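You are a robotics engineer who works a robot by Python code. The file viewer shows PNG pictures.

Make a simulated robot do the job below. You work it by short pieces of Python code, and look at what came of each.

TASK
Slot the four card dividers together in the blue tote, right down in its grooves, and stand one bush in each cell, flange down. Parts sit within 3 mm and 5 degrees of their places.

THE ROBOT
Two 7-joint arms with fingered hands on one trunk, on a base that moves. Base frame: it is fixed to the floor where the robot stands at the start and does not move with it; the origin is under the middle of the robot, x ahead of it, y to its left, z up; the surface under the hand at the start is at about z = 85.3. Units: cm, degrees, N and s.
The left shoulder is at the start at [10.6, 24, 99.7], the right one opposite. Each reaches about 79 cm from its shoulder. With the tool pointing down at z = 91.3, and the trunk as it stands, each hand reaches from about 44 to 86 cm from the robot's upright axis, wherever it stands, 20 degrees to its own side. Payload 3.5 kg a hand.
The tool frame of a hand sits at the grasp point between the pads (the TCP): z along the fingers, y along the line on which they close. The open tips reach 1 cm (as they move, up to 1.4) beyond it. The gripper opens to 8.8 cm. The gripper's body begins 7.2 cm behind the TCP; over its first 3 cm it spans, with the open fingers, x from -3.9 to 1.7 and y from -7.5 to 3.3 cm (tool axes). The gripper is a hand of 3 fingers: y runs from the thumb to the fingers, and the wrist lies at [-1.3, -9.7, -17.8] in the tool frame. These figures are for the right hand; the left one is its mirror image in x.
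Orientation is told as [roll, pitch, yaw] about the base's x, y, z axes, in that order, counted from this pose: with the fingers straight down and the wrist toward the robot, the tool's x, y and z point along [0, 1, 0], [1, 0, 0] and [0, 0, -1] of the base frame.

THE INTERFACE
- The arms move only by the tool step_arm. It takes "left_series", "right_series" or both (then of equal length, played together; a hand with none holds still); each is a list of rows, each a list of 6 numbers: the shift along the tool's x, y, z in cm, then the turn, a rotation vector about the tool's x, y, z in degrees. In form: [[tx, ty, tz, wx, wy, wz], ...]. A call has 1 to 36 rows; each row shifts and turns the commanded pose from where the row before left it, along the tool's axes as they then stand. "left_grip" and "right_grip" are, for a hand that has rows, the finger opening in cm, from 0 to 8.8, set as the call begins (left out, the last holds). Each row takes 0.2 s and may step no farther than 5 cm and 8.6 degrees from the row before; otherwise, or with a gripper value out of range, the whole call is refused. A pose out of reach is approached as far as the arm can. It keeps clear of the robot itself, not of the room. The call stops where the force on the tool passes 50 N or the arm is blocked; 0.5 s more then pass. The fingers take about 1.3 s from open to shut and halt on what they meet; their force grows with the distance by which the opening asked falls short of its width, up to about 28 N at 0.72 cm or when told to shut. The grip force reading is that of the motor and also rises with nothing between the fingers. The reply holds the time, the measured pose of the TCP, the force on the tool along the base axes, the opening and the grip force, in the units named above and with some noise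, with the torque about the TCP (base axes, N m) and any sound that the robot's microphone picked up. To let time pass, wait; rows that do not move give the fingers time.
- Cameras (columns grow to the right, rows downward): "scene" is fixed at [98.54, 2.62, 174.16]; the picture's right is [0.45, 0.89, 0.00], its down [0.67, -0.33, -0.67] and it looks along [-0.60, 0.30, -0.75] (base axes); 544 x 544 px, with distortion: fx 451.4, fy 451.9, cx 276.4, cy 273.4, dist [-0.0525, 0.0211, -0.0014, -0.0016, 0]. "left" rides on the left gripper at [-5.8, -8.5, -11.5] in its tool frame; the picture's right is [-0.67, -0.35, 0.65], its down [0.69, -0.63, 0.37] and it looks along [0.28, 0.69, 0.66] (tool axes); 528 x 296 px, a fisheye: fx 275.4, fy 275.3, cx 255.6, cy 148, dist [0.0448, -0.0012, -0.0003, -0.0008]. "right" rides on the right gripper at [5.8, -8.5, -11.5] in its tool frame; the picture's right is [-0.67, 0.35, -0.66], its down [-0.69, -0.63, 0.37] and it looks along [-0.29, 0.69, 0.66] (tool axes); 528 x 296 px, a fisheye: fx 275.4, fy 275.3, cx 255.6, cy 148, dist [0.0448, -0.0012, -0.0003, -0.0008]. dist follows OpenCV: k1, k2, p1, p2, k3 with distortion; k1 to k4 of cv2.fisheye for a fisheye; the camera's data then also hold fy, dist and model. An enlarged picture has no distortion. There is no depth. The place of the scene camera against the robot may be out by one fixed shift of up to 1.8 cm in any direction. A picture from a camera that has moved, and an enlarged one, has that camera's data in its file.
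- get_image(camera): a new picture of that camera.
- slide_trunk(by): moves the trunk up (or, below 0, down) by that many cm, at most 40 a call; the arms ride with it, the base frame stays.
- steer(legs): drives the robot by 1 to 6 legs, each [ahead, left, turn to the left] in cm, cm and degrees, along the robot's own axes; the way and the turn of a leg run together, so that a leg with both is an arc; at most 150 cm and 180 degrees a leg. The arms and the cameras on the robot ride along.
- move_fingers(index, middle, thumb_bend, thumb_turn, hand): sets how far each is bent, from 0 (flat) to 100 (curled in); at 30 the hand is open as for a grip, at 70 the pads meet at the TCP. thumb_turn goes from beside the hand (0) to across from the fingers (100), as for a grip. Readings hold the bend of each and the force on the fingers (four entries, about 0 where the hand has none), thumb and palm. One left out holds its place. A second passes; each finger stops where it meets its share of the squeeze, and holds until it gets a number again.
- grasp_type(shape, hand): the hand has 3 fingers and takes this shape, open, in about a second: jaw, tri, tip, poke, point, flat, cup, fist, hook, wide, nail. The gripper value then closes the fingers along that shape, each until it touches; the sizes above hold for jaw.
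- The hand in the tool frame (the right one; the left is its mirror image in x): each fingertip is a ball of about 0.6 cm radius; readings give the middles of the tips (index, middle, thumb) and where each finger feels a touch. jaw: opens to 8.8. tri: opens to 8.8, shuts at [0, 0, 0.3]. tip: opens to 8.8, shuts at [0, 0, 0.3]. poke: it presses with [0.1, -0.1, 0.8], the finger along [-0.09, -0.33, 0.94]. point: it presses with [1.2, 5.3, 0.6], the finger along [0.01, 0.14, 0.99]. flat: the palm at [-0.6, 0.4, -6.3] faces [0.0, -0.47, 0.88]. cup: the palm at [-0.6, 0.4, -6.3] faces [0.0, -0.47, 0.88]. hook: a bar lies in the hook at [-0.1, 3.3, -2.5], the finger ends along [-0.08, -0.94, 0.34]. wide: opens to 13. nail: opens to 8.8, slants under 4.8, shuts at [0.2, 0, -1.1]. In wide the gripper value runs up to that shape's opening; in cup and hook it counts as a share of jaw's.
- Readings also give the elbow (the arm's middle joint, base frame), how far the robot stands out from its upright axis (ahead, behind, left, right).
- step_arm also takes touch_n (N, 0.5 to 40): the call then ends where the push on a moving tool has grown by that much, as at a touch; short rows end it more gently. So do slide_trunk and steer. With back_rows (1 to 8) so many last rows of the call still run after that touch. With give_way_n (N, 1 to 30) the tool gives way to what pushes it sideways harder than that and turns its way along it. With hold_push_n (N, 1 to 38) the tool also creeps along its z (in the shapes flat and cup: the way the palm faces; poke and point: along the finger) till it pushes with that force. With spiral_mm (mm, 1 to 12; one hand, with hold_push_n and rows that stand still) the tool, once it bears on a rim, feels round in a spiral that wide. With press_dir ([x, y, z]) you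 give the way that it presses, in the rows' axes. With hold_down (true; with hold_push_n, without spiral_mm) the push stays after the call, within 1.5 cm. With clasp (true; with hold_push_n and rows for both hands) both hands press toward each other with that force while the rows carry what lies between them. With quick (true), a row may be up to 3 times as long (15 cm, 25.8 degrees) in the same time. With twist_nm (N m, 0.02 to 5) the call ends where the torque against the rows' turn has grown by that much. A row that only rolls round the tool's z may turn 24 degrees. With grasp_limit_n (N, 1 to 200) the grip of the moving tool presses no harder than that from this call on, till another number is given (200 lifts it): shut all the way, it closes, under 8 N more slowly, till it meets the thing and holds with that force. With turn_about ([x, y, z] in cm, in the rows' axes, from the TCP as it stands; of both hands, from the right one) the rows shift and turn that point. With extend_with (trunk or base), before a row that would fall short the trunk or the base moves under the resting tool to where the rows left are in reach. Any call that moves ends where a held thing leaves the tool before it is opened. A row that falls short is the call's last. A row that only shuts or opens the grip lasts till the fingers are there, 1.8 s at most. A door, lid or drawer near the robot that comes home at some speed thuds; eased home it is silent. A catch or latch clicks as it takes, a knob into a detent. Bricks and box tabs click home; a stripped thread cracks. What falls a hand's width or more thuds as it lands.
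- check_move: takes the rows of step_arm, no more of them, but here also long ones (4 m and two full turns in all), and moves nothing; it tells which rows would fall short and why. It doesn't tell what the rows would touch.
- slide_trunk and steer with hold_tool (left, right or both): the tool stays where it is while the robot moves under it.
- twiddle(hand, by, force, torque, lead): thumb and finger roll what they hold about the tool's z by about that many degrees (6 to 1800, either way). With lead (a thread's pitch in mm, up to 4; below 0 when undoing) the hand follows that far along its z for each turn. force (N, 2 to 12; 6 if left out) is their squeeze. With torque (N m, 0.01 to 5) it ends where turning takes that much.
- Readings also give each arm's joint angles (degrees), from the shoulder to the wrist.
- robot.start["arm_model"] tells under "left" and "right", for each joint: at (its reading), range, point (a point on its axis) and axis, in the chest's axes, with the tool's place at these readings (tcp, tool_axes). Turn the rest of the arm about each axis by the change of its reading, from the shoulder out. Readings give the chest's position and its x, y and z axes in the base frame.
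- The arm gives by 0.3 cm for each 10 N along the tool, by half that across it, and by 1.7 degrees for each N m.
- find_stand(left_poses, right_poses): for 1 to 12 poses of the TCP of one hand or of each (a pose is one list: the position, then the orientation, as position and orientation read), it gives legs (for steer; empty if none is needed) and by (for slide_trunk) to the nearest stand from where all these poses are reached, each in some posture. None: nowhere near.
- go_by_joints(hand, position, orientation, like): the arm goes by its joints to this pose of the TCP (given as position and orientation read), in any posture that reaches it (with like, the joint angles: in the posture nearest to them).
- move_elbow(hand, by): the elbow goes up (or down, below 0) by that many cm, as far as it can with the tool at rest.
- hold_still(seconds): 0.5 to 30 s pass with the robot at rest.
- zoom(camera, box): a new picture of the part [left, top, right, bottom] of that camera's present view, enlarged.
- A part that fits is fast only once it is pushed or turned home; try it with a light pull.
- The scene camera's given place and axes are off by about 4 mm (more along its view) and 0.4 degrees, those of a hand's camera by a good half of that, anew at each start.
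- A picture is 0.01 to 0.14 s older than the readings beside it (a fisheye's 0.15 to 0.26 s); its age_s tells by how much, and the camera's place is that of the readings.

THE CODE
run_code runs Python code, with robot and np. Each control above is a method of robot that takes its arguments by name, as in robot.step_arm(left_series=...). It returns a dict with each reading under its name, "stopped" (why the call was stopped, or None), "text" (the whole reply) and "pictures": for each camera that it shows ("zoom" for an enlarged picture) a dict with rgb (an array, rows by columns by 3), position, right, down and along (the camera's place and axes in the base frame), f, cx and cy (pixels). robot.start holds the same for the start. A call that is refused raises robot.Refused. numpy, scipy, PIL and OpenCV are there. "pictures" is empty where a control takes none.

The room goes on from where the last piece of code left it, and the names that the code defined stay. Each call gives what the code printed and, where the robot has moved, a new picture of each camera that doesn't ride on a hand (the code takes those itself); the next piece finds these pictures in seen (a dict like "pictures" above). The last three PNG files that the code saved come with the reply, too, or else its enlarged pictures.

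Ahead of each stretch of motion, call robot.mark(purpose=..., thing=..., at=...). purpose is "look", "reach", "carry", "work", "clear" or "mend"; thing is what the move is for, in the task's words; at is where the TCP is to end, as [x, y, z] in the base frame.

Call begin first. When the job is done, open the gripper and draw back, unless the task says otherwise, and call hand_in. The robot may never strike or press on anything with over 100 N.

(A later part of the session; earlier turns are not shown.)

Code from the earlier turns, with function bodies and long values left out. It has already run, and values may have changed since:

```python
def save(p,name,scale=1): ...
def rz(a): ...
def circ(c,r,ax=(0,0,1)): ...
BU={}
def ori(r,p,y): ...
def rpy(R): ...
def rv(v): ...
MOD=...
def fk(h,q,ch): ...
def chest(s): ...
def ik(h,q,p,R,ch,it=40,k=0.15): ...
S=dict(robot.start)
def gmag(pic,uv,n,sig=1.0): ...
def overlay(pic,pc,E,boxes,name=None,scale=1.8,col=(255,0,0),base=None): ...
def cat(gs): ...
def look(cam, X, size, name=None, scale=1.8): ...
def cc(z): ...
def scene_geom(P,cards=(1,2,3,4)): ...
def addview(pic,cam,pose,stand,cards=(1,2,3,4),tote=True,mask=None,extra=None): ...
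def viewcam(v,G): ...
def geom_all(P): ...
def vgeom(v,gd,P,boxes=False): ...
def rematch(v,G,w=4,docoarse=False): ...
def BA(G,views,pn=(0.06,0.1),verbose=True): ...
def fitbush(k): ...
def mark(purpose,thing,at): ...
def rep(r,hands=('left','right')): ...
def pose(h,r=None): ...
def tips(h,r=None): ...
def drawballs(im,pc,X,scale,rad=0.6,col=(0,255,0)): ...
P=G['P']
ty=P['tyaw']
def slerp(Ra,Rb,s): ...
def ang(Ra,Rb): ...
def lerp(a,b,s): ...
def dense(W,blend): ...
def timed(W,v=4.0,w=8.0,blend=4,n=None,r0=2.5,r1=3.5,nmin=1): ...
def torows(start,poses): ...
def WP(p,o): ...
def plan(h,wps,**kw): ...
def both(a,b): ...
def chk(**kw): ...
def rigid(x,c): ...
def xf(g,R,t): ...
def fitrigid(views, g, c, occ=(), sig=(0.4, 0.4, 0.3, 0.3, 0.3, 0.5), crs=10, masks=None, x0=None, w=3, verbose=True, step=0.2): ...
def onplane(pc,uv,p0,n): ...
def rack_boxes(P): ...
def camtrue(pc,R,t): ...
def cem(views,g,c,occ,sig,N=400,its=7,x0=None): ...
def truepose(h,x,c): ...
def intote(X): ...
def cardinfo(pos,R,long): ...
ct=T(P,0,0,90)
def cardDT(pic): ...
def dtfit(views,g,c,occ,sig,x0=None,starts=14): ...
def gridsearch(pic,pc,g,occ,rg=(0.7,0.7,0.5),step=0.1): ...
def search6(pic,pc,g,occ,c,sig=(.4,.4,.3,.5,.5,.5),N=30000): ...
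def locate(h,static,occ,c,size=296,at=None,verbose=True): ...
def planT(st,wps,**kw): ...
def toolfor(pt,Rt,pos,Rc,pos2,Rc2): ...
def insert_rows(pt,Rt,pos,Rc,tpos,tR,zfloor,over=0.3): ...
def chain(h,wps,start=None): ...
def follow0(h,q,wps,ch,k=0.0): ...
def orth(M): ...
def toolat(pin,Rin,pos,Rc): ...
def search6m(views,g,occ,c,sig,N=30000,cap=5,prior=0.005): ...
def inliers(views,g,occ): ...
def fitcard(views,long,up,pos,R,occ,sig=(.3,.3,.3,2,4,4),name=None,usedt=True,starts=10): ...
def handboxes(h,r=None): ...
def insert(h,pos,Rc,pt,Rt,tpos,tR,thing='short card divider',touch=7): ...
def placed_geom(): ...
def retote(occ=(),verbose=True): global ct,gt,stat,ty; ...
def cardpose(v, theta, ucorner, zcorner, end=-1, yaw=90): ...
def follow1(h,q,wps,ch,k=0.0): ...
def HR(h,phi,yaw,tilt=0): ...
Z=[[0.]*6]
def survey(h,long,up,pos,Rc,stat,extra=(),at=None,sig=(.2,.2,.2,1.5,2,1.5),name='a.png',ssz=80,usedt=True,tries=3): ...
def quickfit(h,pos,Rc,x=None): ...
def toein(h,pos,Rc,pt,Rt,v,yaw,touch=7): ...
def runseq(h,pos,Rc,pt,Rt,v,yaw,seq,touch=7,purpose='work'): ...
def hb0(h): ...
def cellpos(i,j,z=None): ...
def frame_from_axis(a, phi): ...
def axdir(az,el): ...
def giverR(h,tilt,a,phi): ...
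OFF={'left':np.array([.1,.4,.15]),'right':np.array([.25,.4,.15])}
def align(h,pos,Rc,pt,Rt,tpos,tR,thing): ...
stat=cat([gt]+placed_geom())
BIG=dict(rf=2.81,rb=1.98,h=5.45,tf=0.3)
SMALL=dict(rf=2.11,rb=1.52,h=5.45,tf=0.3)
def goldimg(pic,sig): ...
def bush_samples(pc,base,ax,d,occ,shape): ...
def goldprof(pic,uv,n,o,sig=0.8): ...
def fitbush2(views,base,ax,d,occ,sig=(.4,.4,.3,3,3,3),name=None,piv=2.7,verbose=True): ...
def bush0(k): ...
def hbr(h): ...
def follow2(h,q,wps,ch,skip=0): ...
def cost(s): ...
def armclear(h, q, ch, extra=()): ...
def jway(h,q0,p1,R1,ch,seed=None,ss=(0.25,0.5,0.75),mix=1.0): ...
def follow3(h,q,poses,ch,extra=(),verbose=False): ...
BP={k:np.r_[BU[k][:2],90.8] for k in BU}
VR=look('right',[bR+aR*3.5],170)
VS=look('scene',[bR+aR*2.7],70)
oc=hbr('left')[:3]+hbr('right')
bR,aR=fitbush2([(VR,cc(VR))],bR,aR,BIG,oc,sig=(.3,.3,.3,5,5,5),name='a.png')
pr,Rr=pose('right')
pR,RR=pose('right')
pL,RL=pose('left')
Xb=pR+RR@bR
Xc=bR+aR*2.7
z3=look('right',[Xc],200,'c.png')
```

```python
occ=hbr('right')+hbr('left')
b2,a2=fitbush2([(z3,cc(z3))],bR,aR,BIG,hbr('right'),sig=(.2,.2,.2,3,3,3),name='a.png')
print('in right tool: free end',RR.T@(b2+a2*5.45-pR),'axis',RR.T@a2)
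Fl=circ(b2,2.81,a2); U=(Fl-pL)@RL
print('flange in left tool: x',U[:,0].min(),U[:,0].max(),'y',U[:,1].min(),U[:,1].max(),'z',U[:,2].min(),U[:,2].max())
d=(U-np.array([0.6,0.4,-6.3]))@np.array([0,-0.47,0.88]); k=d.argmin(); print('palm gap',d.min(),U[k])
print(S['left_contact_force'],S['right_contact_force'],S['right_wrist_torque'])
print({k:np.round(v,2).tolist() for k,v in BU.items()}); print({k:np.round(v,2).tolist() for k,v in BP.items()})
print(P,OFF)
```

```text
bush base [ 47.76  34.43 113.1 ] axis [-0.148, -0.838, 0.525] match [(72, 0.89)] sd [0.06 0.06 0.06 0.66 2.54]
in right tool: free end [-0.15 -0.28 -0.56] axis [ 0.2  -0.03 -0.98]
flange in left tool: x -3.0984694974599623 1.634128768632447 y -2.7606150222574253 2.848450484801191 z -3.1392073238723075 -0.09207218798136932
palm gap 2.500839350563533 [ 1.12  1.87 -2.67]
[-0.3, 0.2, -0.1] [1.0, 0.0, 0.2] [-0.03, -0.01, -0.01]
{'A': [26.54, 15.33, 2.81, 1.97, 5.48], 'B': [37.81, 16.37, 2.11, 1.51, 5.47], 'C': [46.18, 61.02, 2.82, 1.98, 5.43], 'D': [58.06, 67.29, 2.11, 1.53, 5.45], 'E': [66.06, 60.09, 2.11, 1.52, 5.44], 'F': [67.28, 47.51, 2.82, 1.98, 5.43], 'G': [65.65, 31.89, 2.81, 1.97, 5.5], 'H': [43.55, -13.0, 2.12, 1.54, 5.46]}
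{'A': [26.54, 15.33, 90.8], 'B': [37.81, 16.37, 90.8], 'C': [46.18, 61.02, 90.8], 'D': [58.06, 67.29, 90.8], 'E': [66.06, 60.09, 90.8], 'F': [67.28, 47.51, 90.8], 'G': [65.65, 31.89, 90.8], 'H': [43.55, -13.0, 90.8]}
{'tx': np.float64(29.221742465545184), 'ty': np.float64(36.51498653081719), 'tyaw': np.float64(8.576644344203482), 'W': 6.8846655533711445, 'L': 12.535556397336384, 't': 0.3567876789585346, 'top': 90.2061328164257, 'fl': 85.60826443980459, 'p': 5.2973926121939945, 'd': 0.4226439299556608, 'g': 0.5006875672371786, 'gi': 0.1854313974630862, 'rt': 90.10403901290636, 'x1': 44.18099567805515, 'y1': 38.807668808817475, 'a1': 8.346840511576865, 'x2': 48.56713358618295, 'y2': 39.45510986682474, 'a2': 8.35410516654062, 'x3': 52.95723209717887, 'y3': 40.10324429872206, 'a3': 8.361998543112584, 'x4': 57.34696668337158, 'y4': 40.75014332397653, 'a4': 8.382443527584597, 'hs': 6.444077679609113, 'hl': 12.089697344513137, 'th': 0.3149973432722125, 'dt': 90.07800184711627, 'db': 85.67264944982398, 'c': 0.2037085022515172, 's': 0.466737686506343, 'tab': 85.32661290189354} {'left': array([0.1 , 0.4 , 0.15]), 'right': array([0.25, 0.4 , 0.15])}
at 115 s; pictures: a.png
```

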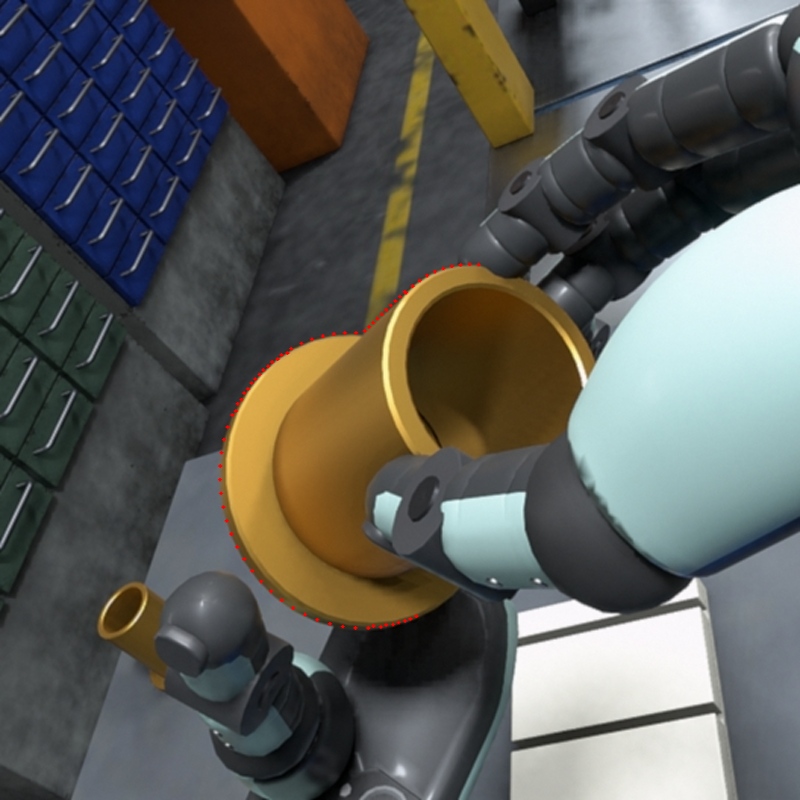

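```python
bR,aR=b2,a2
aT=RR.T@aR; bT=RR.T@(bR-pR)
def Rvert(yaw,aT):
    # tool orientation with the held bush upright, closing axis at the given yaw
    R=ori(0,0,yaw); a=R@aT; w=np.cross(a,[0,0,1.]); s=np.linalg.norm(w)
    return (rv(w/s*np.degrees(np.arcsin(s))) if s>1e-6 else np.eye(3))@R
qR=np.array(S['right_joint angles']); qL=np.array(S['left_joint angles']); CH=chest(S)
for yaw in (53,):
    Rg=Rvert(yaw,aT); pg=cellpos(-1,3,95.5)-Rg@bT+OFF['right']; print(pg,rpy(Rg))
    q1,e,a=ik('right',[76,15,-80,119,65,-84,82],pg,Rg,CH,k=0); print(q1.round(0),e,a)
    for s in np.linspace(0,1,11):
        p,R,pts,_=fk('right',qR+(q1-qR)*s,CH); print(round(s,1),p.round(1),np.round(rpy(R),0),'bush tilt',round(np.degrees(np.arccos((R@aT)[2]))),'grav in tool',(R.T@[0,0,-1.]).round(2),'flange',(p+R@bT).round(1))
# plain rows
for yaw in (40,53,65,75,85,98):
    Rg=Rvert(yaw,aT); pg=cellpos(-1,3,92)-Rg@bT+OFF['right']
    print(yaw,follow3('right',qR,timed([pose('right'),(pg+[4,-2,10],slerp(RR,Rg,0.7)),(pg,Rg)]),CH)[0])
```

```text
[ 24.81  45.5  100.57] [11.53  1.65 53.17]
[ 78.  18. -73. 117.  78. -77.  76.] 4.322062729257126e-14 2.435001539789767e-14
0.0 [ 46.9  30.3 115.9] [ 70.   5. -11.] bush tilt 58 grav in tool [-0.94  0.08  0.34] flange [ 47.4  34.4 113.2]
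0.1 [ 42.   35.  112.7] [65.  7.  2.] bush tilt 54 grav in tool [-0.9   0.13  0.42] flange [ 41.4  38.8 109.6]
0.2 [ 36.9  38.4 109.8] [61. 10. 15.] bush tilt 50 grav in tool [-0.86  0.17  0.48] flange [ 35.4  41.6 106.4]
0.3 [ 32.1  40.4 107.2] [56. 12. 26.] bush tilt 45 grav in tool [-0.81  0.2   0.55] flange [ 29.9  43.  103.6]
0.4 [ 28.   41.6 104.9] [51. 13. 35.] bush tilt 41 grav in tool [-0.76  0.23  0.61] flange [ 25.5  43.4 101.1]
0.5 [ 24.9  42.2 103. ] [46. 14. 43.] bush tilt 36 grav in tool [-0.69  0.24  0.68] flange [22.4 43.3 98.9]
0.6 [ 22.9  42.6 101.4] [39. 13. 49.] bush tilt 30 grav in tool [-0.62  0.23  0.75] flange [20.6 43.1 97.1]
0.7 [ 22.   43.1 100.3] [33. 12. 53.] bush tilt 23 grav in tool [-0.53  0.21  0.82] flange [20.1 43.1 95.7]
0.8 [22.1 43.8 99.7] [25. 10. 55.] bush tilt 16 grav in tool [-0.42  0.17  0.89] flange [20.8 43.5 95. ]
0.9 [23.1 44.6 99.8] [18.  6. 55.] bush tilt 8 grav in tool [-0.31  0.11  0.94] flange [22.4 44.3 94.9]
code96:12: RuntimeWarning: invalid value encountered in arccos
  p,R,pts,_=fk('right',qR+(q1-qR)*s,CH); print(round(s,1),p.round(1),np.round(rpy(R),0),'bush tilt',round(np.degrees(np.arccos((R@aT)[2]))),'grav in tool',(R.T@[0,0,-1.]).round(2),'flange',(p+R@bT).round(1))
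Traceback (most recent call last):
  File "code96", line 12, in <module>
    p,R,pts,_=fk('right',qR+(q1-qR)*s,CH); print(round(s,1),p.round(1),np.round(rpy(R),0),'bush tilt',round(np.degrees(np.arccos((R@aT)[2]))),'grav in tool',(R.T@[0,0,-1.]).round(2),'flange',(p+R@bT).round(1))
                                                                                                      ~~~~~^^^^^^^^^^^^^^^^^^^^^^^^^^^^^^^^^^
ValueError: cannot convert float NaN to integer
at 115 s; pictures: none, as the robot has not moved
```

```python
d=np.array([0.30,0.95,0]); d/=np.linalg.norm(d)
pF=BP['F']+np.array([0,0,5.5])+OFF['left']
others=[BP[k] for k in 'CDE']
for name,W in (('direct',[(pL+6*d,RL),(pF,ori(0,0,-20))]),('via',[(pL+6*d,RL),(np.array([58,43,110.]),ori(-90,5,-10)),(pF,ori(0,0,-20))]),('via2',[(pL+7*d,RL),(np.array([58,45,112.]),slerp(RL,ori(0,0,-20),0.45)),(pF,ori(0,0,-20))])):
    ps=timed([pose('left')]+W,v=4,w=8.3,blend=3)
    res,q=follow3('left',qL,ps,CH,others); print(name,res)
    # distance of the left hand's boxes to the held bush
    Bp=np.concatenate([circ(bR,2.81,aR),circ(bR+aR*3,1.98,aR),circ(bR+aR*5.4,1.98,aR)])
    loc=[(RL.T@(c-pL),hh) for c,R_,hh in hbr('left')]+[(np.array([-5.8,-8.5,-11.5]),np.array([1.5,1.5,1.5]))]
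    print([round(min(np.linalg.norm(np.maximum(np.abs((Bp-p)@R-c)-hh,0),axis=1).min() for c,hh in loc),1) for p,R in ps])
    print([round(float(min((p+R@c)[2]-np.abs(R[2])@hh for c,hh in loc)),0) for p,R in ps])
```

```text
direct {'m': 22, 'clear': 4.6, 'e': 0.0, 'jump': 7, 'tot': 96, 'n': 23, 'q': [61.0, 43.0, -43.0, 61.0, 73.0, -68.0, 37.0]}
[np.float64(1.0), np.float64(1.2), np.float64(3.1), np.float64(3.7), np.float64(4.6), np.float64(5.6), np.float64(6.6), np.float64(7.6), np.float64(8.6), np.float64(9.6), np.float64(10.7), np.float64(11.8), np.float64(13.0), np.float64(14.4), np.float64(15.0), np.float64(14.2), np.float64(13.5), np.float64(13.0), np.float64(12.7), np.float64(12.4), np.float64(12.1), np.float64(12.0), np.float64(12.0)]
[100.0, 100.0, 100.0, 99.0, 99.0, 100.0, 100.0, 101.0, 101.0, 102.0, 103.0, 102.0, 102.0, 101.0, 100.0, 99.0, 99.0, 98.0, 97.0, 96.0, 96.0, 96.0, 96.0]
via {'m': 22, 'clear': 4.6, 'e': 0.0, 'jump': 7, 'tot': 96, 'n': 23, 'q': [61.0, 42.0, -42.0, 61.0, 73.0, -69.0, 37.0]}
[np.float64(1.0), np.float64(1.2), np.float64(3.1), np.float64(3.5), np.float64(4.3), np.float64(5.1), np.float64(6.1), np.float64(7.0), np.float64(7.8), np.float64(8.8), np.float64(9.9), np.float64(11.1), np.float64(12.5), np.float64(13.9), np.float64(15.3), np.float64(14.7), np.float64(13.8), np.float64(13.2), np.float64(12.8), np.float64(12.5), np.float64(12.1), np.float64(12.0), np.float64(12.0)]
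[100.0, 100.0, 100.0, 100.0, 100.0, 101.0, 102.0, 103.0, 104.0, 105.0, 106.0, 106.0, 105.0, 103.0, 102.0, 101.0, 100.0, 99.0, 98.0, 97.0, 96.0, 96.0, 96.0]
via2 {'m': 22, 'clear': 4.6, 'e': 0.0, 'jump': 7, 'tot': 108, 'n': 24, 'q': [62.0, 43.0, -44.0, 62.0, 74.0, -67.0, 37.0]}
[np.float64(1.0), np.float64(1.1), np.float64(3.5), np.float64(4.4), np.float64(5.0), np.float64(5.7), np.float64(6.5), np.float64(7.3), np.float64(8.2), np.float64(9.0), np.float64(9.8), np.float64(10.6), np.float64(11.6), np.float64(12.7), np.float64(13.9), np.float64(15.3), np.float64(15.2), np.float64(14.1), np.float64(13.3), np.float64(12.8), np.float64(12.4), np.float64(12.1), np.float64(12.0), np.float64(12.0)]
[100.0, 100.0, 100.0, 100.0, 101.0, 102.0, 103.0, 104.0, 105.0, 107.0, 108.0, 108.0, 107.0, 106.0, 105.0, 103.0, 102.0, 101.0, 100.0, 98.0, 97.0, 96.0, 96.0, 96.0]
at 115 s; pictures: none, as the robot has not moved
```

```python
rows=plan('left',[(pL+6.5*d+[0,0,0.3],RL),(np.array([58,44,111.]),slerp(RL,ori(0,0,-20),0.45)),(pF,ori(0,0,-20))],v=4,w=8.3,blend=3)+Z*2
print(len(rows))
if chk(left_series=rows):
    mark('reach','bush (large, far left)',pF)
    r=rep(robot.step_arm(left_series=rows))
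    z3=look('right',[Xc],200); b2,a2=fitbush2([(z3,cc(z3))],bR,aR,BIG,hbr('right'),sig=(.3,.3,.3,6,6,6),name='a.png')
    pR,RR=pose('right'); print('in right tool: free end',RR.T@(b2+a2*5.45-pR),'axis',RR.T@a2)
```

```text
26
t 120.6 stopped: None
left pos [67.4, 47.89, 96.39] ori [0.2, 0.1, -20.2] F [0.9, -0.8, 0.6] T [-0.01, 0.0, 0.01] w 7.71 gf 0.0
   tips [[-0.49, 4.41, 0.37], [0.82, 4.39, 0.28], [0.1, -4.45, 0.3]] ff [0.1, 0.0, 0.0, 0.0, 0.0, 0.0] q [61.5, 43.6, -44.4, 63.3, 73.4, -68.2, 38.3] elbow [33.83, 67.39, 113.95]
right pos [47.22, 30.41, 115.83] ori [69.9, 5.1, -11.2] F [0.2, -0.3, 0.4] T [-0.08, 0.01, 0.01] w 2.95 gf 17.4
   tips [[0.5, 1.96, 0.27], [-0.94, 2.1, 0.36], [-0.12, -2.21, 0.31]] ff [10.0, 7.2, 0.1, 0.0, 15.4, 0.1] q [116.9, 50.0, -117.6, 110.9, 146.7, 25.3, 39.7] elbow [18.94, -3.18, 138.07]
  * left_mean force : [0.26, -0.15, -0.25]
  * right_mean force : [-0.1, 0.2, -0.19]
  * right_touch : [[0.4, 1.7, 0.34], [-0.83, 1.91, 0.27], [-0.1, -1.93, 0.23]]
  * left joints allow a turn about the tool's z of : [40.0, -80.0]
bush base [ 47.7   34.24 112.83] axis [-0.135, -0.801, 0.583] match [(70, 0.91)] sd [0.06 0.07 0.07 0.94 4.84]
in right tool: free end [-0.05 -0.16 -0.6 ] axis [ 0.27 -0.03 -0.96]
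at 121 s; pictures: scene, a.png
```

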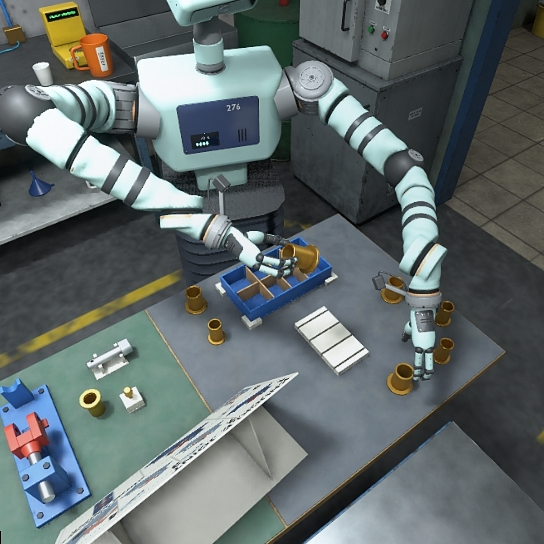

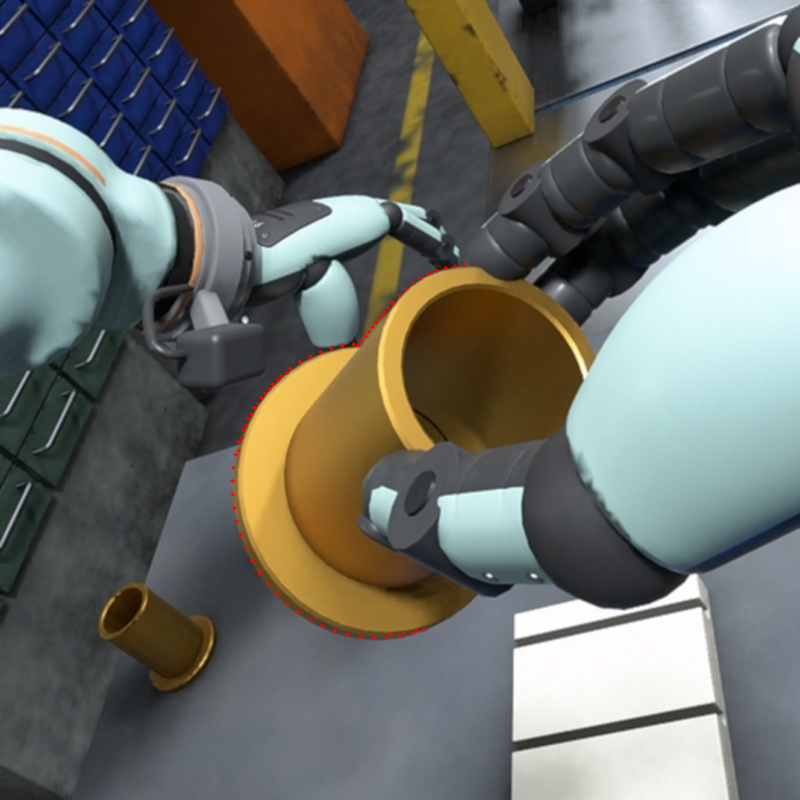

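```python
bR,aR=b2,a2; aT=RR.T@aR; bT=RR.T@(bR-pR)
aT2=np.array([0.29,-0.03,-0.956]); aT2/=np.linalg.norm(aT2); bT2=bT+aT*5.45-aT2*5.45
Rg=Rvert(53,aT2); pg=cellpos(-1,3,95.3)-Rg@bT2+OFF['right']; print(pg,rpy(Rg))
q1,e,a=ik('right',[76,15,-80,119,65,-84,82],pg,Rg,CH,k=0); print(q1.round(0),e,a)
mark('carry','bush (large) to its end cell',pg)
r=rep(robot.go_by_joints(hand='right',position=[float(x) for x in pg],orientation=[float(x) for x in rpy(Rg)],like=[float(x) for x in q1]))
```

```text
[ 24.76  45.39 100.34] [16.88  1.72 53.26]
[ 76.  19. -72. 116.  79. -71.  72.] 2.040878629308206e-14 2.2182138022170696e-14
Traceback (most recent call last):
  File "code99", line 6, in <module>
    r=rep(robot.go_by_joints(hand='right',position=[float(x) for x in pg],orientation=[float(x) for x in rpy(Rg)],like=[float(x) for x in q1]))
          ~~~~~~~~~~~~~~~~~~^^^^^^^^^^^^^^^^^^^^^^^^^^^^^^^^^^^^^^^^^^^^^^^^^^^^^^^^^^^^^^^^^^^^^^^^^^^^^^^^^^^^^^^^^^^^^^^^^^^^^^^^^^^^^^^^^^
Refused: it found no way there; nothing moved
at 121 s; pictures: scene
```

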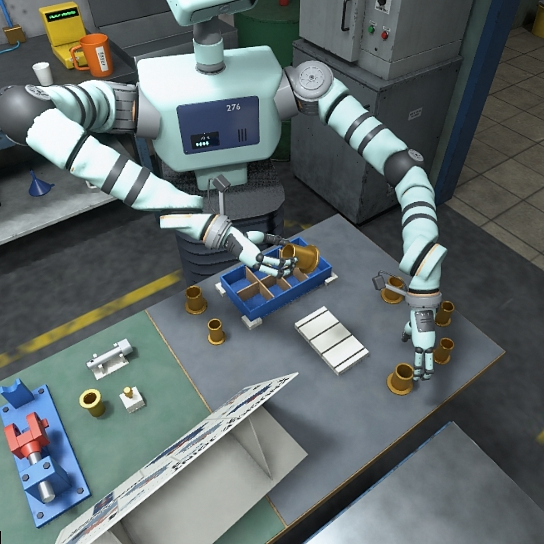

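```python
qR=np.array(S['right_joint angles'])
for cell in [(-1,3),(1,3),(-1,0),(1,0)]:
  for yaw in (-36,53,75,98,143):
    Rg=Rvert(yaw,aT2); pg=cellpos(*cell,93)-Rg@bT2+OFF['right']; pl=pg-[0,0,7.4]
    ps=timed([pose('right'),(pg+[0,0,3],Rg),(pl,Rg)],v=4.5,w=8.4,blend=3,r0=1,r1=1)
    rows=torows(pose('right'),ps)
    t=robot.check_move(right_series=rows[:36])['text']
    print(cell,yaw,len(rows),follow3('right',qR,ps,CH)[0],'\n    ',t[:260].replace('\n',' '))
```

```text
(-1, 3) -36 10 {'m': 0, 'clear': 17.0, 'e': 12.8, 'jump': 24, 'tot': 161, 'n': 10, 'q': [170.0, -23.0, -118.0, 102.0, 129.0, -13.0, 172.0]} 
     right hand would fall short: row 4, 5, 6, 7, 8, 9, 10 (row 4: the arm would meet the robot's body; short by 3.3 cm and 6.0 degrees; the last pose is in reach with the trunk moved by -5.0 cm; with extend_with the robot looks for a place from which the rows are 
(-1, 3) 53 14 {'m': 14, 'clear': 12.2, 'e': 0.0, 'jump': 7, 'tot': 60, 'n': 14, 'q': [130.0, -6.0, -133.0, 107.0, 137.0, 28.0, 11.0]} 
     right hand would fall short: row 11 (row 11: the arm would meet the robot's body; short by 1.0 cm and 3.0 degrees; another posture of the arm reaches the last pose; with extend_with the robot looks for a place from which the rows are in reach) right fingertips
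(-1, 3) 75 16 {'m': 20, 'clear': 12.2, 'e': 0.0, 'jump': 5, 'tot': 70, 'n': 16, 'q': [100.0, 13.0, -109.0, 99.0, 103.0, -17.0, 20.0]} 
     every row is in reach right fingertips at the last pose, as now bent (base frame): [[24.7, 47.3, 90.4], [26.0, 47.2, 90.0], [24.2, 43.0, 90.4]]
(-1, 3) 98 18 {'m': 21, 'clear': 12.2, 'e': 0.0, 'jump': 11, 'tot': 103, 'n': 18, 'q': [78.0, 11.0, -85.0, 88.0, 119.0, -59.0, -9.0]} 
     every row is in reach right fingertips at the last pose, as now bent (base frame): [[23.8, 47.1, 90.4], [25.1, 47.4, 90.0], [25.0, 42.9, 90.4]]
(-1, 3) 143 23 {'m': 11, 'clear': 12.2, 'e': 0.0, 'jump': 19, 'tot': 160, 'n': 23, 'q': [74.0, -8.0, -73.0, 61.0, 138.0, -110.0, -34.0]} 
     every row is in reach right fingertips at the last pose, as now bent (base frame): [[22.7, 45.7, 90.4], [23.4, 46.9, 90.0], [26.5, 43.6, 90.4]]
(1, 3) -36 10 {'m': 0, 'clear': 18.9, 'e': 11.4, 'jump': 24, 'tot': 147, 'n': 10, 'q': [170.0, -23.0, -130.0, 93.0, 134.0, -14.0, 160.0]} 
     right hand would fall short: row 4, 5, 6, 7, 8, 9, 10 (row 4: the arm would meet the robot's body; short by 3.0 cm and 6.0 degrees; the last pose is in reach with the trunk moved by 5.0 cm; with extend_with the robot looks for a place from which the rows are i
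(1, 3) 53 14 {'m': 18, 'clear': 12.2, 'e': 0.0, 'jump': 6, 'tot': 53, 'n': 14, 'q': [119.0, 0.0, -129.0, 93.0, 125.0, 10.0, 21.0]} 
     every row is in reach right fingertips at the last pose, as now bent (base frame): [[32.1, 48.2, 90.4], [33.3, 47.6, 90.0], [30.0, 44.4, 90.4]]
(1, 3) 75 16 {'m': 20, 'clear': 12.2, 'e': 0.0, 'jump': 7, 'tot': 82, 'n': 16, 'q': [87.0, 12.0, -94.0, 82.0, 116.0, -39.0, 3.0]} 
     every row is in reach right fingertips at the last pose, as now bent (base frame): [[31.3, 48.3, 90.4], [32.6, 48.1, 90.0], [30.8, 44.0, 90.4]]
(1, 3) 98 18 {'m': 21, 'clear': 12.3, 'e': 0.0, 'jump': 12, 'tot': 113, 'n': 18, 'q': [77.0, 4.0, -79.0, 67.0, 128.0, -71.0, -19.0]} 
     every row is in reach right fingertips at the last pose, as now bent (base frame): [[30.4, 48.1, 90.4], [31.7, 48.4, 90.0], [31.6, 43.9, 90.4]]
(1, 3) 143 23 {'m': 0, 'clear': 13.4, 'e': 1.9, 'jump': 19, 'tot': 186, 'n': 23, 'q': [84.0, -23.0, -66.0, 16.0, 142.0, -121.0, -53.0]} 
     right hand would fall short: row 22, 23 (row 22: the arm would meet the robot's body; short by 2.2 cm and 0.0 degrees; the last pose is in reach with the trunk moved by -10.0 cm; with extend_with the robot looks for a place from which the rows are in reach) ri
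(-1, 0) -36 10 {'m': 0, 'clear': 18.2, 'e': 9.3, 'jump': 18, 'tot': 97, 'n': 10, 'q': [170.0, -23.0, -138.0, 129.0, 164.0, 35.0, 94.0]} 
     right hand would fall short: row 5, 6, 7, 8, 9, 10 (row 5: joint 3, 5 at its end (1 is at the shoulder); short by 3.4 cm and 10.0 degrees; another posture of the arm reaches the last pose; with extend_with the robot looks for a place from which the rows are in
(-1, 0) 53 14 {'m': 2, 'clear': 12.7, 'e': 0.0, 'jump': 19, 'tot': 80, 'n': 14, 'q': [118.0, 23.0, -145.0, 118.0, 109.0, 27.0, 7.0]} 
     every row is in reach right fingertips at the last pose, as now bent (base frame): [[28.2, 29.8, 90.4], [29.4, 29.1, 90.0], [26.1, 26.0, 90.4]]
(-1, 0) 75 16 {'m': 21, 'clear': 12.6, 'e': 0.0, 'jump': 11, 'tot': 92, 'n': 16, 'q': [71.0, 46.0, -86.0, 110.0, 110.0, -48.0, -2.0]} 
     every row is in reach right fingertips at the last pose, as now bent (base frame): [[27.3, 29.9, 90.4], [28.6, 29.8, 90.0], [26.7, 25.6, 90.4]]
(-1, 0) 98 18 {'m': 22, 'clear': 12.3, 'e': 0.0, 'jump': 16, 'tot': 121, 'n': 18, 'q': [63.0, 37.0, -73.0, 100.0, 125.0, -77.0, -18.0]} 
     every row is in reach right fingertips at the last pose, as now bent (base frame): [[26.4, 29.6, 90.4], [27.7, 30.0, 90.0], [27.6, 25.4, 90.4]]
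(-1, 0) 143 23 {'m': 2, 'clear': 12.2, 'e': 0.0, 'jump': 20, 'tot': 176, 'n': 23, 'q': [62.0, 19.0, -64.0, 84.0, 142.0, -126.0, -29.0]} 
     every row is in reach right fingertips at the last pose, as now bent (base frame): [[25.4, 28.2, 90.4], [26.0, 29.4, 90.0], [29.2, 26.1, 90.4]]
(1, 0) -36 10 {'m': 0, 'clear': 18.2, 'e': 8.8, 'jump': 15, 'tot': 93, 'n': 10, 'q': [162.0, -23.0, -147.0, 116.0, 164.0, 25.0, 97.0]} 
     right hand would fall short: row 5, 6, 7, 8, 9, 10 (row 5: joint 3, 5 at its end (1 is at the shoulder); short by 2.7 cm and 10.0 degrees; another posture of the arm reaches the last pose; with extend_with the robot looks for a place from which the rows are in
(1, 0) 53 14 {'m': 20, 'clear': 12.7, 'e': 0.0, 'jump': 7, 'tot': 69, 'n': 14, 'q': [91.0, 41.0, -108.0, 104.0, 102.0, -19.0, 17.0]} 
     every row is in reach right fingertips at the last pose, as now bent (base frame): [[34.8, 30.8, 90.5], [36.0, 30.1, 90.1], [32.7, 27.0, 90.4]]
(1, 0) 75 16 {'m': 21, 'clear': 12.6, 'e': 0.0, 'jump': 12, 'tot': 98, 'n': 16, 'q': [71.0, 38.0, -80.0, 93.0, 121.0, -57.0, -10.0]} 
     every row is in reach right fingertips at the last pose, as now bent (base frame): [[33.9, 30.9, 90.4], [35.3, 30.8, 90.0], [33.4, 26.6, 90.4]]
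(1, 0) 98 18 {'m': 20, 'clear': 12.4, 'e': 0.0, 'jump': 17, 'tot': 127, 'n': 18, 'q': [67.0, 28.0, -70.0, 81.0, 131.0, -85.0, -24.0]} 
     every row is in reach right fingertips at the last pose, as now bent (base frame): [[33.1, 30.6, 90.5], [34.4, 31.0, 90.0], [34.2, 26.5, 90.4]]
(1, 0) 143 23 {'m': 0, 'clear': 12.9, 'e': 0.5, 'jump': 21, 'tot': 192, 'n': 23, 'q': [65.0, 8.0, -55.0, 61.0, 143.0, -141.0, -31.0]} 
     every row is in reach right fingertips at the last pose, as now bent (base frame): [[32.0, 29.3, 90.4], [32.6, 30.5, 90.0], [35.7, 27.2, 90.4]]
at 121 s; pictures: scene
```

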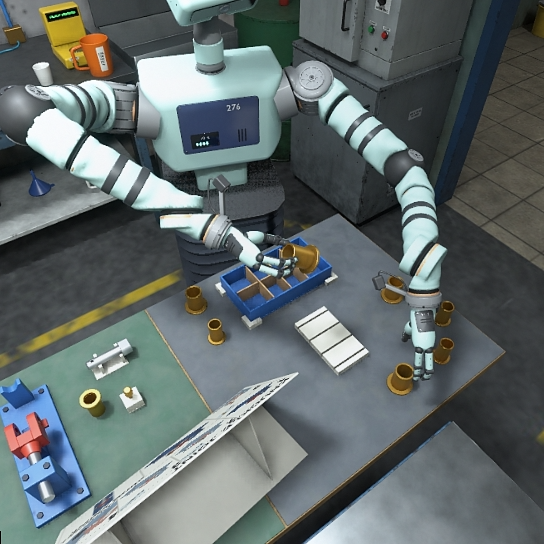

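```python
def seebush(h,k,name=None,extra=()):
    d_=BIG if BU[k][2]>2.5 else SMALL; b,a=bush0(k); b=b+OFF[h]
    V=look(h,[b+a*2.7],150)
    b,a=fitbush2([(V,cc(V))],b,a,d_,hbr(h)+list(extra),sig=(.4,.4,.12,.3,.3,.3),name=name)
    print(k,'seen - expected',(b-bush0(k)[0]-OFF[h]).round(2)); return b,a
bF,aF=seebush('left','F','a.png')
def tipclear(cell,R,p,tp,op=0.35):
    c=cellpos(*cell); hu,hv=(3.18,3.36) if cell[1] in (0,3) else (3.18,2.5)
    t=np.array(tp,float).copy(); t[:2,1]+=op; t[2,1]-=op
    U=(p+t@R.T-c)@rz(ty); return np.round(np.minimum(hu-np.abs(U[:,0]),hv-np.abs(U[:,1]))-0.6,2)
for yaw in (45,50,55,60,65):
    Rg=Rvert(yaw,aT2); pg=cellpos(1,0)-Rg@bT2
    res,q=follow3('right',qR,timed([pose('right'),(pg+[0,0,8],Rg),(pg,Rg)]),CH)
    pa=BP['A']; res2,q2=follow3('right',q,timed([(pg,Rg),(pg+[0,0,4],Rg),(pa+[0,0,4],ori(0,0,53)),(pa,ori(0,0,53)),(pa+[0,0,7],ori(0,0,53)),(cellpos(-1,0,98),ori(0,0,53)),(cellpos(-1,0,90.6),ori(0,0,53))]),CH)
    print(yaw,tipclear((1,0),Rg,pg,S['right_fingertips']),res,res2)
for cell in [(-1,3),(1,3),(-1,2),(1,2),(1,1),(-1,1)]:
    for yaw in (-36,-22):
        ps=timed([pose('left'),WP(cellpos(*cell,99),(0,0,yaw)),WP(cellpos(*cell,90.6),(0,0,yaw))],v=4.5,r0=1,r1=1)
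        print(cell,yaw,follow3('left',np.array(S['left_joint angles']),ps,CH)[0],robot.check_move(left_series=torows(pose('left'),ps))['text'][:110].replace('\n',' '))
```

```text
bush base [67.24 47.69 85.68] axis [-0.002, 0.001, 1.0] match [(106, 0.92)] sd [0.02 0.01 0.05 0.15 0.26]
F seen - expected [-0.14 -0.22  0.17]
45 [0.67 0.17 0.52] {'m': 9, 'clear': 12.6, 'e': 0.0, 'jump': 8, 'tot': 56, 'n': 15, 'q': [113.0, 27.0, -138.0, 107.0, 111.0, 15.0, 15.0]} {'m': 0, 'clear': 13.0, 'e': 6.1, 'jump': 18, 'tot': 105, 'n': 14, 'q': [120.0, 22.0, -142.0, 127.0, 150.0, 39.0, -47.0]}
50 [0.55 0.28 0.64] {'m': 19, 'clear': 12.6, 'e': 0.0, 'jump': 7, 'tot': 65, 'n': 15, 'q': [100.0, 38.0, -121.0, 106.0, 94.0, -6.0, 27.0]} {'m': 6, 'clear': 13.0, 'e': 0.0, 'jump': 20, 'tot': 95, 'n': 14, 'q': [83.0, 47.0, -103.0, 129.0, 43.0, -46.0, 73.0]}
55 [0.44 0.4  0.77] {'m': 19, 'clear': 12.6, 'e': 0.0, 'jump': 7, 'tot': 67, 'n': 16, 'q': [87.0, 42.0, -104.0, 104.0, 104.0, -24.0, 13.0]} {'m': 6, 'clear': 13.0, 'e': 0.0, 'jump': 17, 'tot': 97, 'n': 14, 'q': [80.0, 48.0, -101.0, 129.0, 45.0, -48.0, 70.0]}
60 [0.36 0.53 0.92] {'m': 19, 'clear': 12.6, 'e': 0.0, 'jump': 9, 'tot': 75, 'n': 16, 'q': [80.0, 42.0, -95.0, 101.0, 109.0, -35.0, 5.0]} {'m': 6, 'clear': 13.0, 'e': 0.0, 'jump': 14, 'tot': 96, 'n': 14, 'q': [75.0, 48.0, -96.0, 129.0, 49.0, -51.0, 65.0]}
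65 [0.29 0.69 0.84] {'m': 19, 'clear': 12.6, 'e': 0.0, 'jump': 9, 'tot': 82, 'n': 17, 'q': [76.0, 42.0, -89.0, 99.0, 114.0, -43.0, -1.0]} {'m': 6, 'clear': 13.0, 'e': 0.0, 'jump': 13, 'tot': 96, 'n': 14, 'q': [71.0, 49.0, -91.0, 129.0, 51.0, -54.0, 62.0]}
(-1, 3) -36 {'m': 0, 'clear': 9.8, 'e': 11.4, 'jump': 14, 'tot': 119, 'n': 13, 'q': [20.0, 59.0, -60.0, 144.0, 39.0, -97.0, 90.0]} left hand would fall short: row 9, 10, 11 (row 9: joint 4 at its end (1 is at the shoulder); short by 2.7 cm a
(-1, 3) -22 {'m': 0, 'clear': 9.6, 'e': 10.5, 'jump': 17, 'tot': 134, 'n': 13, 'q': [28.0, 55.0, -70.0, 144.0, 42.0, -116.0, 117.0]} left hand would fall short: row 9, 10, 11 (row 9: joint 4 at its end (1 is at the shoulder); short by 2.9 cm a
(1, 3) -36 {'m': 0, 'clear': 13.0, 'e': 3.6, 'jump': 14, 'tot': 103, 'n': 11, 'q': [25.0, 63.0, -52.0, 143.0, 46.0, -84.0, 80.0]} left hand would fall short: row 9 (row 9: joint 4 at its end (1 is at the shoulder); short by 3.7 cm and 1.0 d
(1, 3) -22 {'m': 0, 'clear': 12.8, 'e': 4.3, 'jump': 15, 'tot': 108, 'n': 11, 'q': [29.0, 59.0, -58.0, 144.0, 46.0, -100.0, 103.0]} left hand would fall short: row 8, 9 (row 8: joint 4 at its end (1 is at the shoulder); short by 0.7 cm and 0.
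(-1, 2) -36 {'m': 0, 'clear': 12.4, 'e': 4.8, 'jump': 14, 'tot': 118, 'n': 13, 'q': [37.0, 46.0, -71.0, 144.0, 46.0, -108.0, 104.0]} left hand would fall short: row 10, 11 (row 10: joint 4 at its end (1 is at the shoulder); short by 3.7 cm and
(-1, 2) -22 {'m': 0, 'clear': 12.8, 'e': 3.9, 'jump': 17, 'tot': 141, 'n': 13, 'q': [43.0, 42.0, -77.0, 144.0, 54.0, -127.0, 131.0]} left hand would fall short: row 10, 11 (row 10: joint 4 at its end (1 is at the shoulder); short by 2.8 cm and
(1, 2) -36 {'m': 1, 'clear': 12.9, 'e': 0.0, 'jump': 14, 'tot': 97, 'n': 11, 'q': [36.0, 51.0, -60.0, 137.0, 49.0, -94.0, 89.0]} every row is in reach left fingertips at the last pose, as now bent (base frame): [[35.5, 36.5, 90.1], [36.3, 
(1, 2) -22 {'m': 1, 'clear': 12.9, 'e': 0.0, 'jump': 14, 'tot': 109, 'n': 11, 'q': [40.0, 48.0, -65.0, 137.0, 51.0, -110.0, 112.0]} every row is in reach left fingertips at the last pose, as now bent (base frame): [[36.1, 37.4, 90.1], [36.6, 
(1, 1) -36 {'m': 8, 'clear': 12.9, 'e': 0.0, 'jump': 13, 'tot': 93, 'n': 11, 'q': [44.0, 42.0, -64.0, 130.0, 51.0, -99.0, 94.0]} every row is in reach left fingertips at the last pose, as now bent (base frame): [[36.2, 31.3, 90.1], [37.1, 
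(1, 1) -22 {'m': 9, 'clear': 12.9, 'e': 0.0, 'jump': 13, 'tot': 108, 'n': 11, 'q': [47.0, 38.0, -68.0, 130.0, 55.0, -114.0, 116.0]} every row is in reach left fingertips at the last pose, as now bent (base frame): [[36.9, 32.1, 90.1], [37.4, 
(-1, 1) -36 {'m': 1, 'clear': 12.9, 'e': 0.0, 'jump': 13, 'tot': 115, 'n': 13, 'q': [45.0, 37.0, -74.0, 137.0, 51.0, -113.0, 110.0]} every row is in reach left fingertips at the last pose, as now bent (base frame): [[29.7, 30.2, 90.1], [30.5, 
(-1, 1) -22 {'m': 2, 'clear': 12.9, 'e': 0.0, 'jump': 15, 'tot': 139, 'n': 13, 'q': [49.0, 32.0, -78.0, 136.0, 60.0, -130.0, 136.0]} every row is in reach left fingertips at the last pose, as now bent (base frame): [[30.3, 31.1, 90.1], [30.8,
at 121 s; pictures: scene, a.png
```

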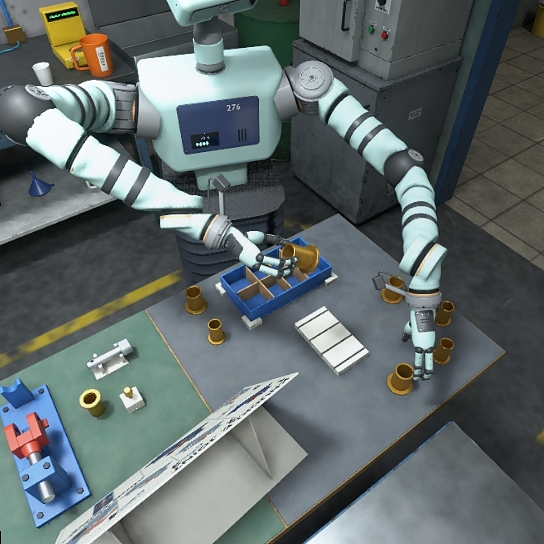

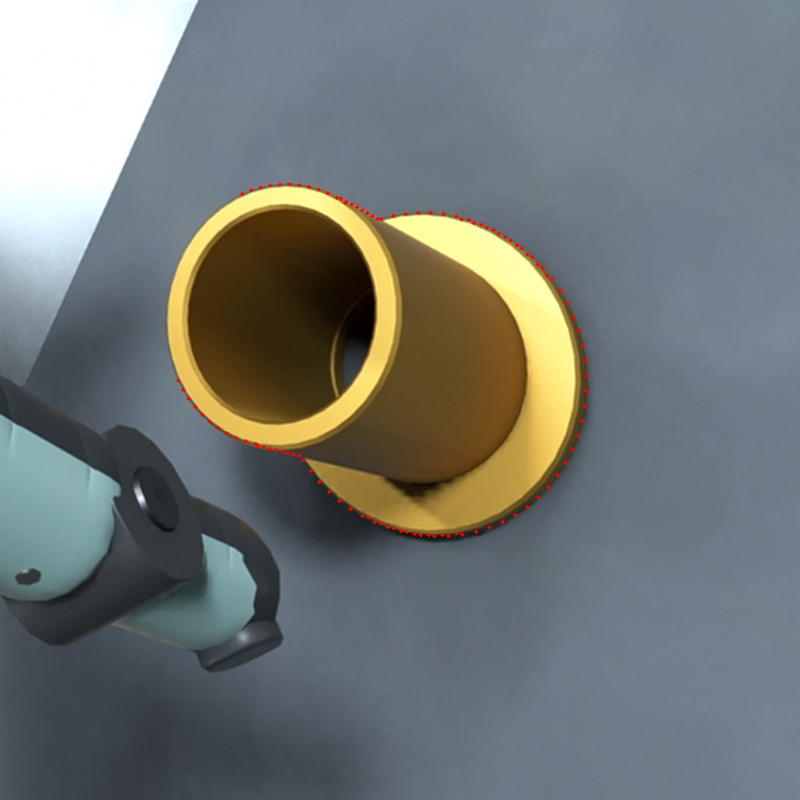

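```python
qL=np.array(S['left_joint angles'])
for cell,yaws in [((-1,3),(-110,-118,-126,53)),((1,3),(-110,-118,-126,53)),((-1,2),(-50,-80,-110,-140)),((1,2),(-30,-50,-80,-140)),((1,1),(-22,-40))]:
    for yaw in yaws:
        ps=timed([pose('left'),WP(cellpos(*cell,97.5),(0,0,yaw)),WP(cellpos(*cell,90.6),(0,0,yaw))],v=4.5,r0=1,r1=1,blend=1)
        print(cell,yaw,follow3('left',qL,ps,CH)[0],robot.check_move(left_series=torows(pose('left'),ps))['text'][:130].replace('\n',' ').split('left fingertips')[0])
print(MOD['left']['rg'].tolist())
```

```text
(-1, 3) -110 {'m': 3, 'clear': 12.9, 'e': 0.0, 'jump': 11, 'tot': 88, 'n': 14, 'q': [26.0, 63.0, -46.0, 135.0, 98.0, -71.0, -17.0]} every row is in reach 
(-1, 3) -118 {'m': 6, 'clear': 12.9, 'e': 0.0, 'jump': 10, 'tot': 85, 'n': 15, 'q': [28.0, 62.0, -46.0, 132.0, 105.0, -76.0, -24.0]} every row is in reach 
(-1, 3) -126 {'m': 8, 'clear': 12.9, 'e': 0.0, 'jump': 9, 'tot': 85, 'n': 16, 'q': [30.0, 60.0, -47.0, 130.0, 110.0, -82.0, -30.0]} every row is in reach 
(-1, 3) 53 {'m': 0, 'clear': 14.1, 'e': 3.0, 'jump': 27, 'tot': 221, 'n': 12, 'q': [122.0, 11.0, -132.0, 135.0, 102.0, -73.0, 172.0]} left hand would fall short: row 8, 9, 10 (row 8: the arm would meet the robot's body; short by 4.0 cm and 7.0 degrees; the last po
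(1, 3) -110 {'m': 17, 'clear': 13.0, 'e': 0.0, 'jump': 9, 'tot': 76, 'n': 14, 'q': [29.0, 62.0, -42.0, 122.0, 109.0, -76.0, -27.0]} every row is in reach 
(1, 3) -118 {'m': 19, 'clear': 13.0, 'e': 0.0, 'jump': 8, 'tot': 78, 'n': 15, 'q': [31.0, 60.0, -42.0, 120.0, 115.0, -82.0, -33.0]} every row is in reach 
(1, 3) -126 {'m': 22, 'clear': 13.0, 'e': 0.0, 'jump': 8, 'tot': 82, 'n': 16, 'q': [33.0, 58.0, -43.0, 117.0, 120.0, -88.0, -38.0]} every row is in reach 
(1, 3) 53 {'m': 0, 'clear': 13.6, 'e': 2.4, 'jump': 25, 'tot': 211, 'n': 12, 'q': [110.0, 29.0, -128.0, 129.0, 101.0, -90.0, 172.0]} left hand would fall short: row 8, 9, 10 (row 8: the arm would meet the robot's body; short by 1.0 cm and 2.0 degrees; another pos
(-1, 2) -50 {'m': 0, 'clear': 12.7, 'e': 4.8, 'jump': 14, 'tot': 109, 'n': 12, 'q': [32.0, 50.0, -63.0, 144.0, 46.0, -93.0, 79.0]} left hand would fall short: row 9, 10 (row 9: joint 4 at its end (1 is at the shoulder); short by 0.7 cm and 0.0 degrees; another 
(-1, 2) -80 {'m': 0, 'clear': 12.9, 'e': 0.8, 'jump': 13, 'tot': 93, 'n': 12, 'q': [31.0, 54.0, -55.0, 139.0, 65.0, -73.0, 33.0]} every row is in reach 
(-1, 2) -110 {'m': 9, 'clear': 12.9, 'e': 0.0, 'jump': 11, 'tot': 82, 'n': 14, 'q': [35.0, 52.0, -53.0, 130.0, 93.0, -74.0, -7.0]} every row is in reach 
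(-1, 2) -140 {'m': 19, 'clear': 12.9, 'e': 0.0, 'jump': 8, 'tot': 79, 'n': 18, 'q': [42.0, 46.0, -54.0, 120.0, 116.0, -92.0, -32.0]} every row is in reach 
(1, 2) -30 {'m': 0, 'clear': 12.9, 'e': 0.0, 'jump': 14, 'tot': 101, 'n': 11, 'q': [37.0, 49.0, -62.0, 138.0, 49.0, -101.0, 98.0]} every row is in reach 
(1, 2) -50 {'m': 2, 'clear': 12.9, 'e': 0.0, 'jump': 13, 'tot': 92, 'n': 11, 'q': [33.0, 54.0, -55.0, 136.0, 53.0, -81.0, 66.0]} every row is in reach 
(1, 2) -80 {'m': 10, 'clear': 12.9, 'e': 0.0, 'jump': 12, 'tot': 80, 'n': 11, 'q': [34.0, 56.0, -50.0, 128.0, 76.0, -67.0, 19.0]} every row is in reach 
(1, 2) -140 {'m': 31, 'clear': 13.1, 'e': 0.0, 'jump': 6, 'tot': 83, 'n': 18, 'q': [44.0, 45.0, -50.0, 107.0, 124.0, -98.0, -40.0]} every row is in reach 
(1, 1) -22 {'m': 9, 'clear': 12.9, 'e': 0.0, 'jump': 13, 'tot': 108, 'n': 11, 'q': [46.0, 38.0, -67.0, 130.0, 55.0, -114.0, 115.0]} every row is in reach 
(1, 1) -40 {'m': 8, 'clear': 12.9, 'e': 0.0, 'jump': 13, 'tot': 90, 'n': 11, 'q': [42.0, 42.0, -63.0, 130.0, 52.0, -95.0, 87.0]} every row is in reach 
[[-66.0, 170.0], [-23.0, 147.0], [-147.0, 147.0], [2.0, 144.0], [-164.0, 164.0], [-164.0, 164.0], [-172.0, 172.0]]
at 121 s; pictures: scene
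```

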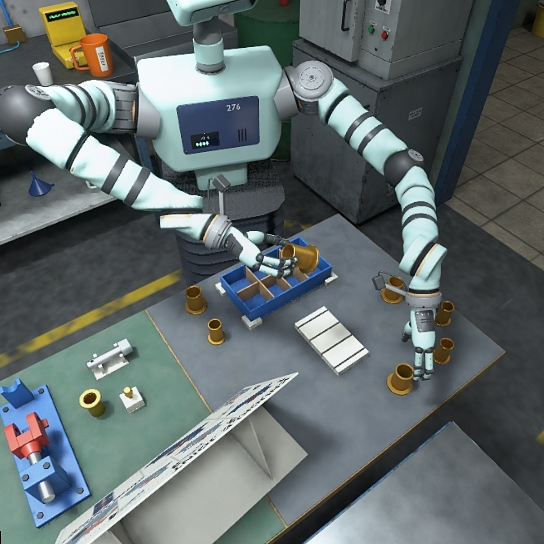

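```python
AX={'left':np.array([0.15,-0.05,0]),'right':np.array([-0.18,-0.05,0])}
def topgrip(h,b,yaw,dz=0.47):
    R=ori(0,0,yaw); return np.r_[b[:2],b[2]+5.45-dz]-R@AX[h],R
Rg=Rvert(56,aT2); pg=cellpos(1,0,91.2)-Rg@bT2+OFF['right']
Wr=[(pg+[1.5,0,6],Rg),(pg,Rg)]
print(follow3('right',qR,timed([pose('right')]+Wr,v=3.2,w=7,blend=3),CH)[0])
rr=plan('right',Wr,v=3.2,w=7,blend=3)
bFr=bF-[0.03,0,0.06]; pf,Rf=topgrip('left',bFr,-20)
rl=plan('left',[(pf,Rf)],v=1.2,nmin=8)
rl,rr=both(rl,rr+Z*2); print(len(rr))
if chk(left_series=rl,right_series=rr):
    mark('carry','bush (large) to its end cell',pg)
    r=rep(robot.step_arm(left_series=rl,right_series=rr,left_grip=5.6))
```

```text
{'m': 18, 'clear': 18.1, 'e': 0.0, 'jump': 7, 'tot': 75, 'n': 17, 'q': [91.0, 46.0, -98.0, 107.0, 111.0, -32.0, 14.0]}
19
t 125.1 stopped: None
left pos [67.19, 47.6, 90.65] ori [0.0, -0.2, -19.7] F [-0.7, 0.0, -0.5] T [0.02, -0.01, -0.06] w 5.7 gf 0.0
   tips [[-0.49, 3.45, 0.36], [0.95, 3.45, 0.35], [-0.03, -3.49, 0.24]] ff [0.0, 0.0, 0.1, 0.1, 0.0, 0.1] q [58.3, 39.9, -47.3, 58.0, 68.3, -58.8, 35.6] elbow [33.2, 66.0, 111.83]
right pos [34.11, 29.0, 96.16] ori [17.0, 1.9, 56.3] F [-0.1, -0.5, 0.6] T [0.0, -0.01, -0.01] w 2.84 gf 19.9
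   tips [[0.5, 1.96, 0.27], [-0.85, 2.22, 0.41], [-0.02, -2.19, 0.33]] ff [11.5, 7.2, 0.0, 0.0, 17.1, 0.2] q [91.2, 46.0, -99.2, 107.8, 110.7, -30.9, 13.9] elbow [21.66, -4.76, 126.12]
  * left_mean force : [-0.09, -0.14, 0.06]
  * right_mean force : [-0.06, 0.2, -0.29]
  * right_touch : [[0.48, 1.64, 0.18], [-0.81, 1.84, 0.43], [0.0, -1.97, 0.31]]
  * left joints allow a turn about the tool's z of : [40.0, -70.0]
  * right joints allow a turn about the tool's z of : [0.0, -90.0]
at 125 s; pictures: scene
```

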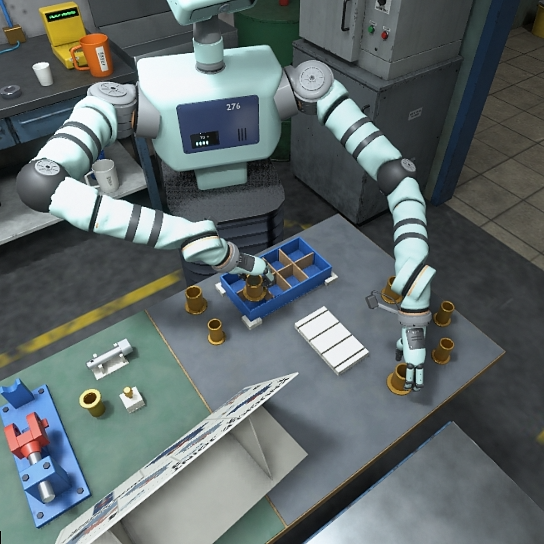

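```python
PL={}   # placed bushes: cell -> (base, size)
def bushbox(b,a,d):
    Rb=frame_from_axis(a,0); return [(b+a*2.9,Rb,np.array([d['rb'],d['rb'],2.6])),(b+a*0.15,Rb,np.array([d['rf'],d['rf'],0.15]))]
print(BIG,SMALL)
def placedocc(): return sum([bushbox(b,np.array([0,0,1.]),d) for b,d in PL.values()],[])
def measure(h,cell,d,bT,aT,name='a.png',scene=True,sig=(.3,.3,.3,4,4,4)):
    p,R=pose(h); b=p+R@bT-OFF[h]; a=R@aT; oth='left' if h=='right' else 'right'
    occ=handboxes(h)+handboxes(oth)+bushbox(b,a,d)+placedocc()
    V,pc,x=locate(h,stat,occ,ct,296,at=cellpos(*cell,91)+OFF[h])
    Rx,tx=rigid(x,ct); pt,Rt=truepose(h,x,ct); print('reported - true',(p-pt).round(2),'turn',x[3:].round(2))
    V2=look(h,[p+R@(bT+aT*2.7)],170); views=[(V2,camtrue(cc(V2),Rx,tx))]
    b=pt+Rt@bT; a=Rt@aT
    if scene: zs=look('scene',[b+a*2.7],60); views.append((zs,cc(zs)))
    b,a=fitbush2(views,b,a,d,handboxes(h),sig=sig,name=name)
    overlay(V,pc,stat[0] if isinstance(stat,tuple) else stat,(list(stat[1]) if isinstance(stat,tuple) else [])+occ,'b.png',scale=1.0)
    print('bush - cell (u,v,z)',((b-cellpos(*cell))@rz(ty)).round(2),'tilt (u,v) deg',np.degrees((a@rz(ty))[:2]).round(1),'in tool: top',(Rt.T@(b+a*5.45-pt)).round(2),'axis',(Rt.T@a).round(3))
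    return dict(b=b,a=a,pt=pt,Rt=Rt,p=p,R=R,x=x,bT=Rt.T@(b-pt),aT=Rt.T@a)
print(type(stat),len(stat))
m=measure('right',(1,0),BIG,bT2,aT2)
```

```text
{'rf': 2.81, 'rb': 1.98, 'h': 5.45, 'tf': 0.3} {'rf': 2.11, 'rb': 1.52, 'h': 5.45, 'tf': 0.3}
<class 'tuple'> 2
fit [ 0.29  0.4   0.19 -0.13  0.   -0.04] sd [0.   0.   0.01 0.05 0.07 0.02] n/med [(1755, 0.26)]
reported - true [0.28 0.41 0.21] turn [-0.13  0.   -0.04]
bush base [33.21 28.62 90.93] axis [0.162, -0.065, 0.985] match [(78, 0.56), (67, 0.72)] sd [0.02 0.02 0.03 0.73 0.62]
bush - cell (u,v,z) [-0.58  0.42  5.32] tilt (u,v) deg [ 8.6 -5.1] in tool: top [-0.28 -0.14 -0.44] axis [ 0.13  0.01 -0.99]
at 125 s; pictures: a.png, b.png
```

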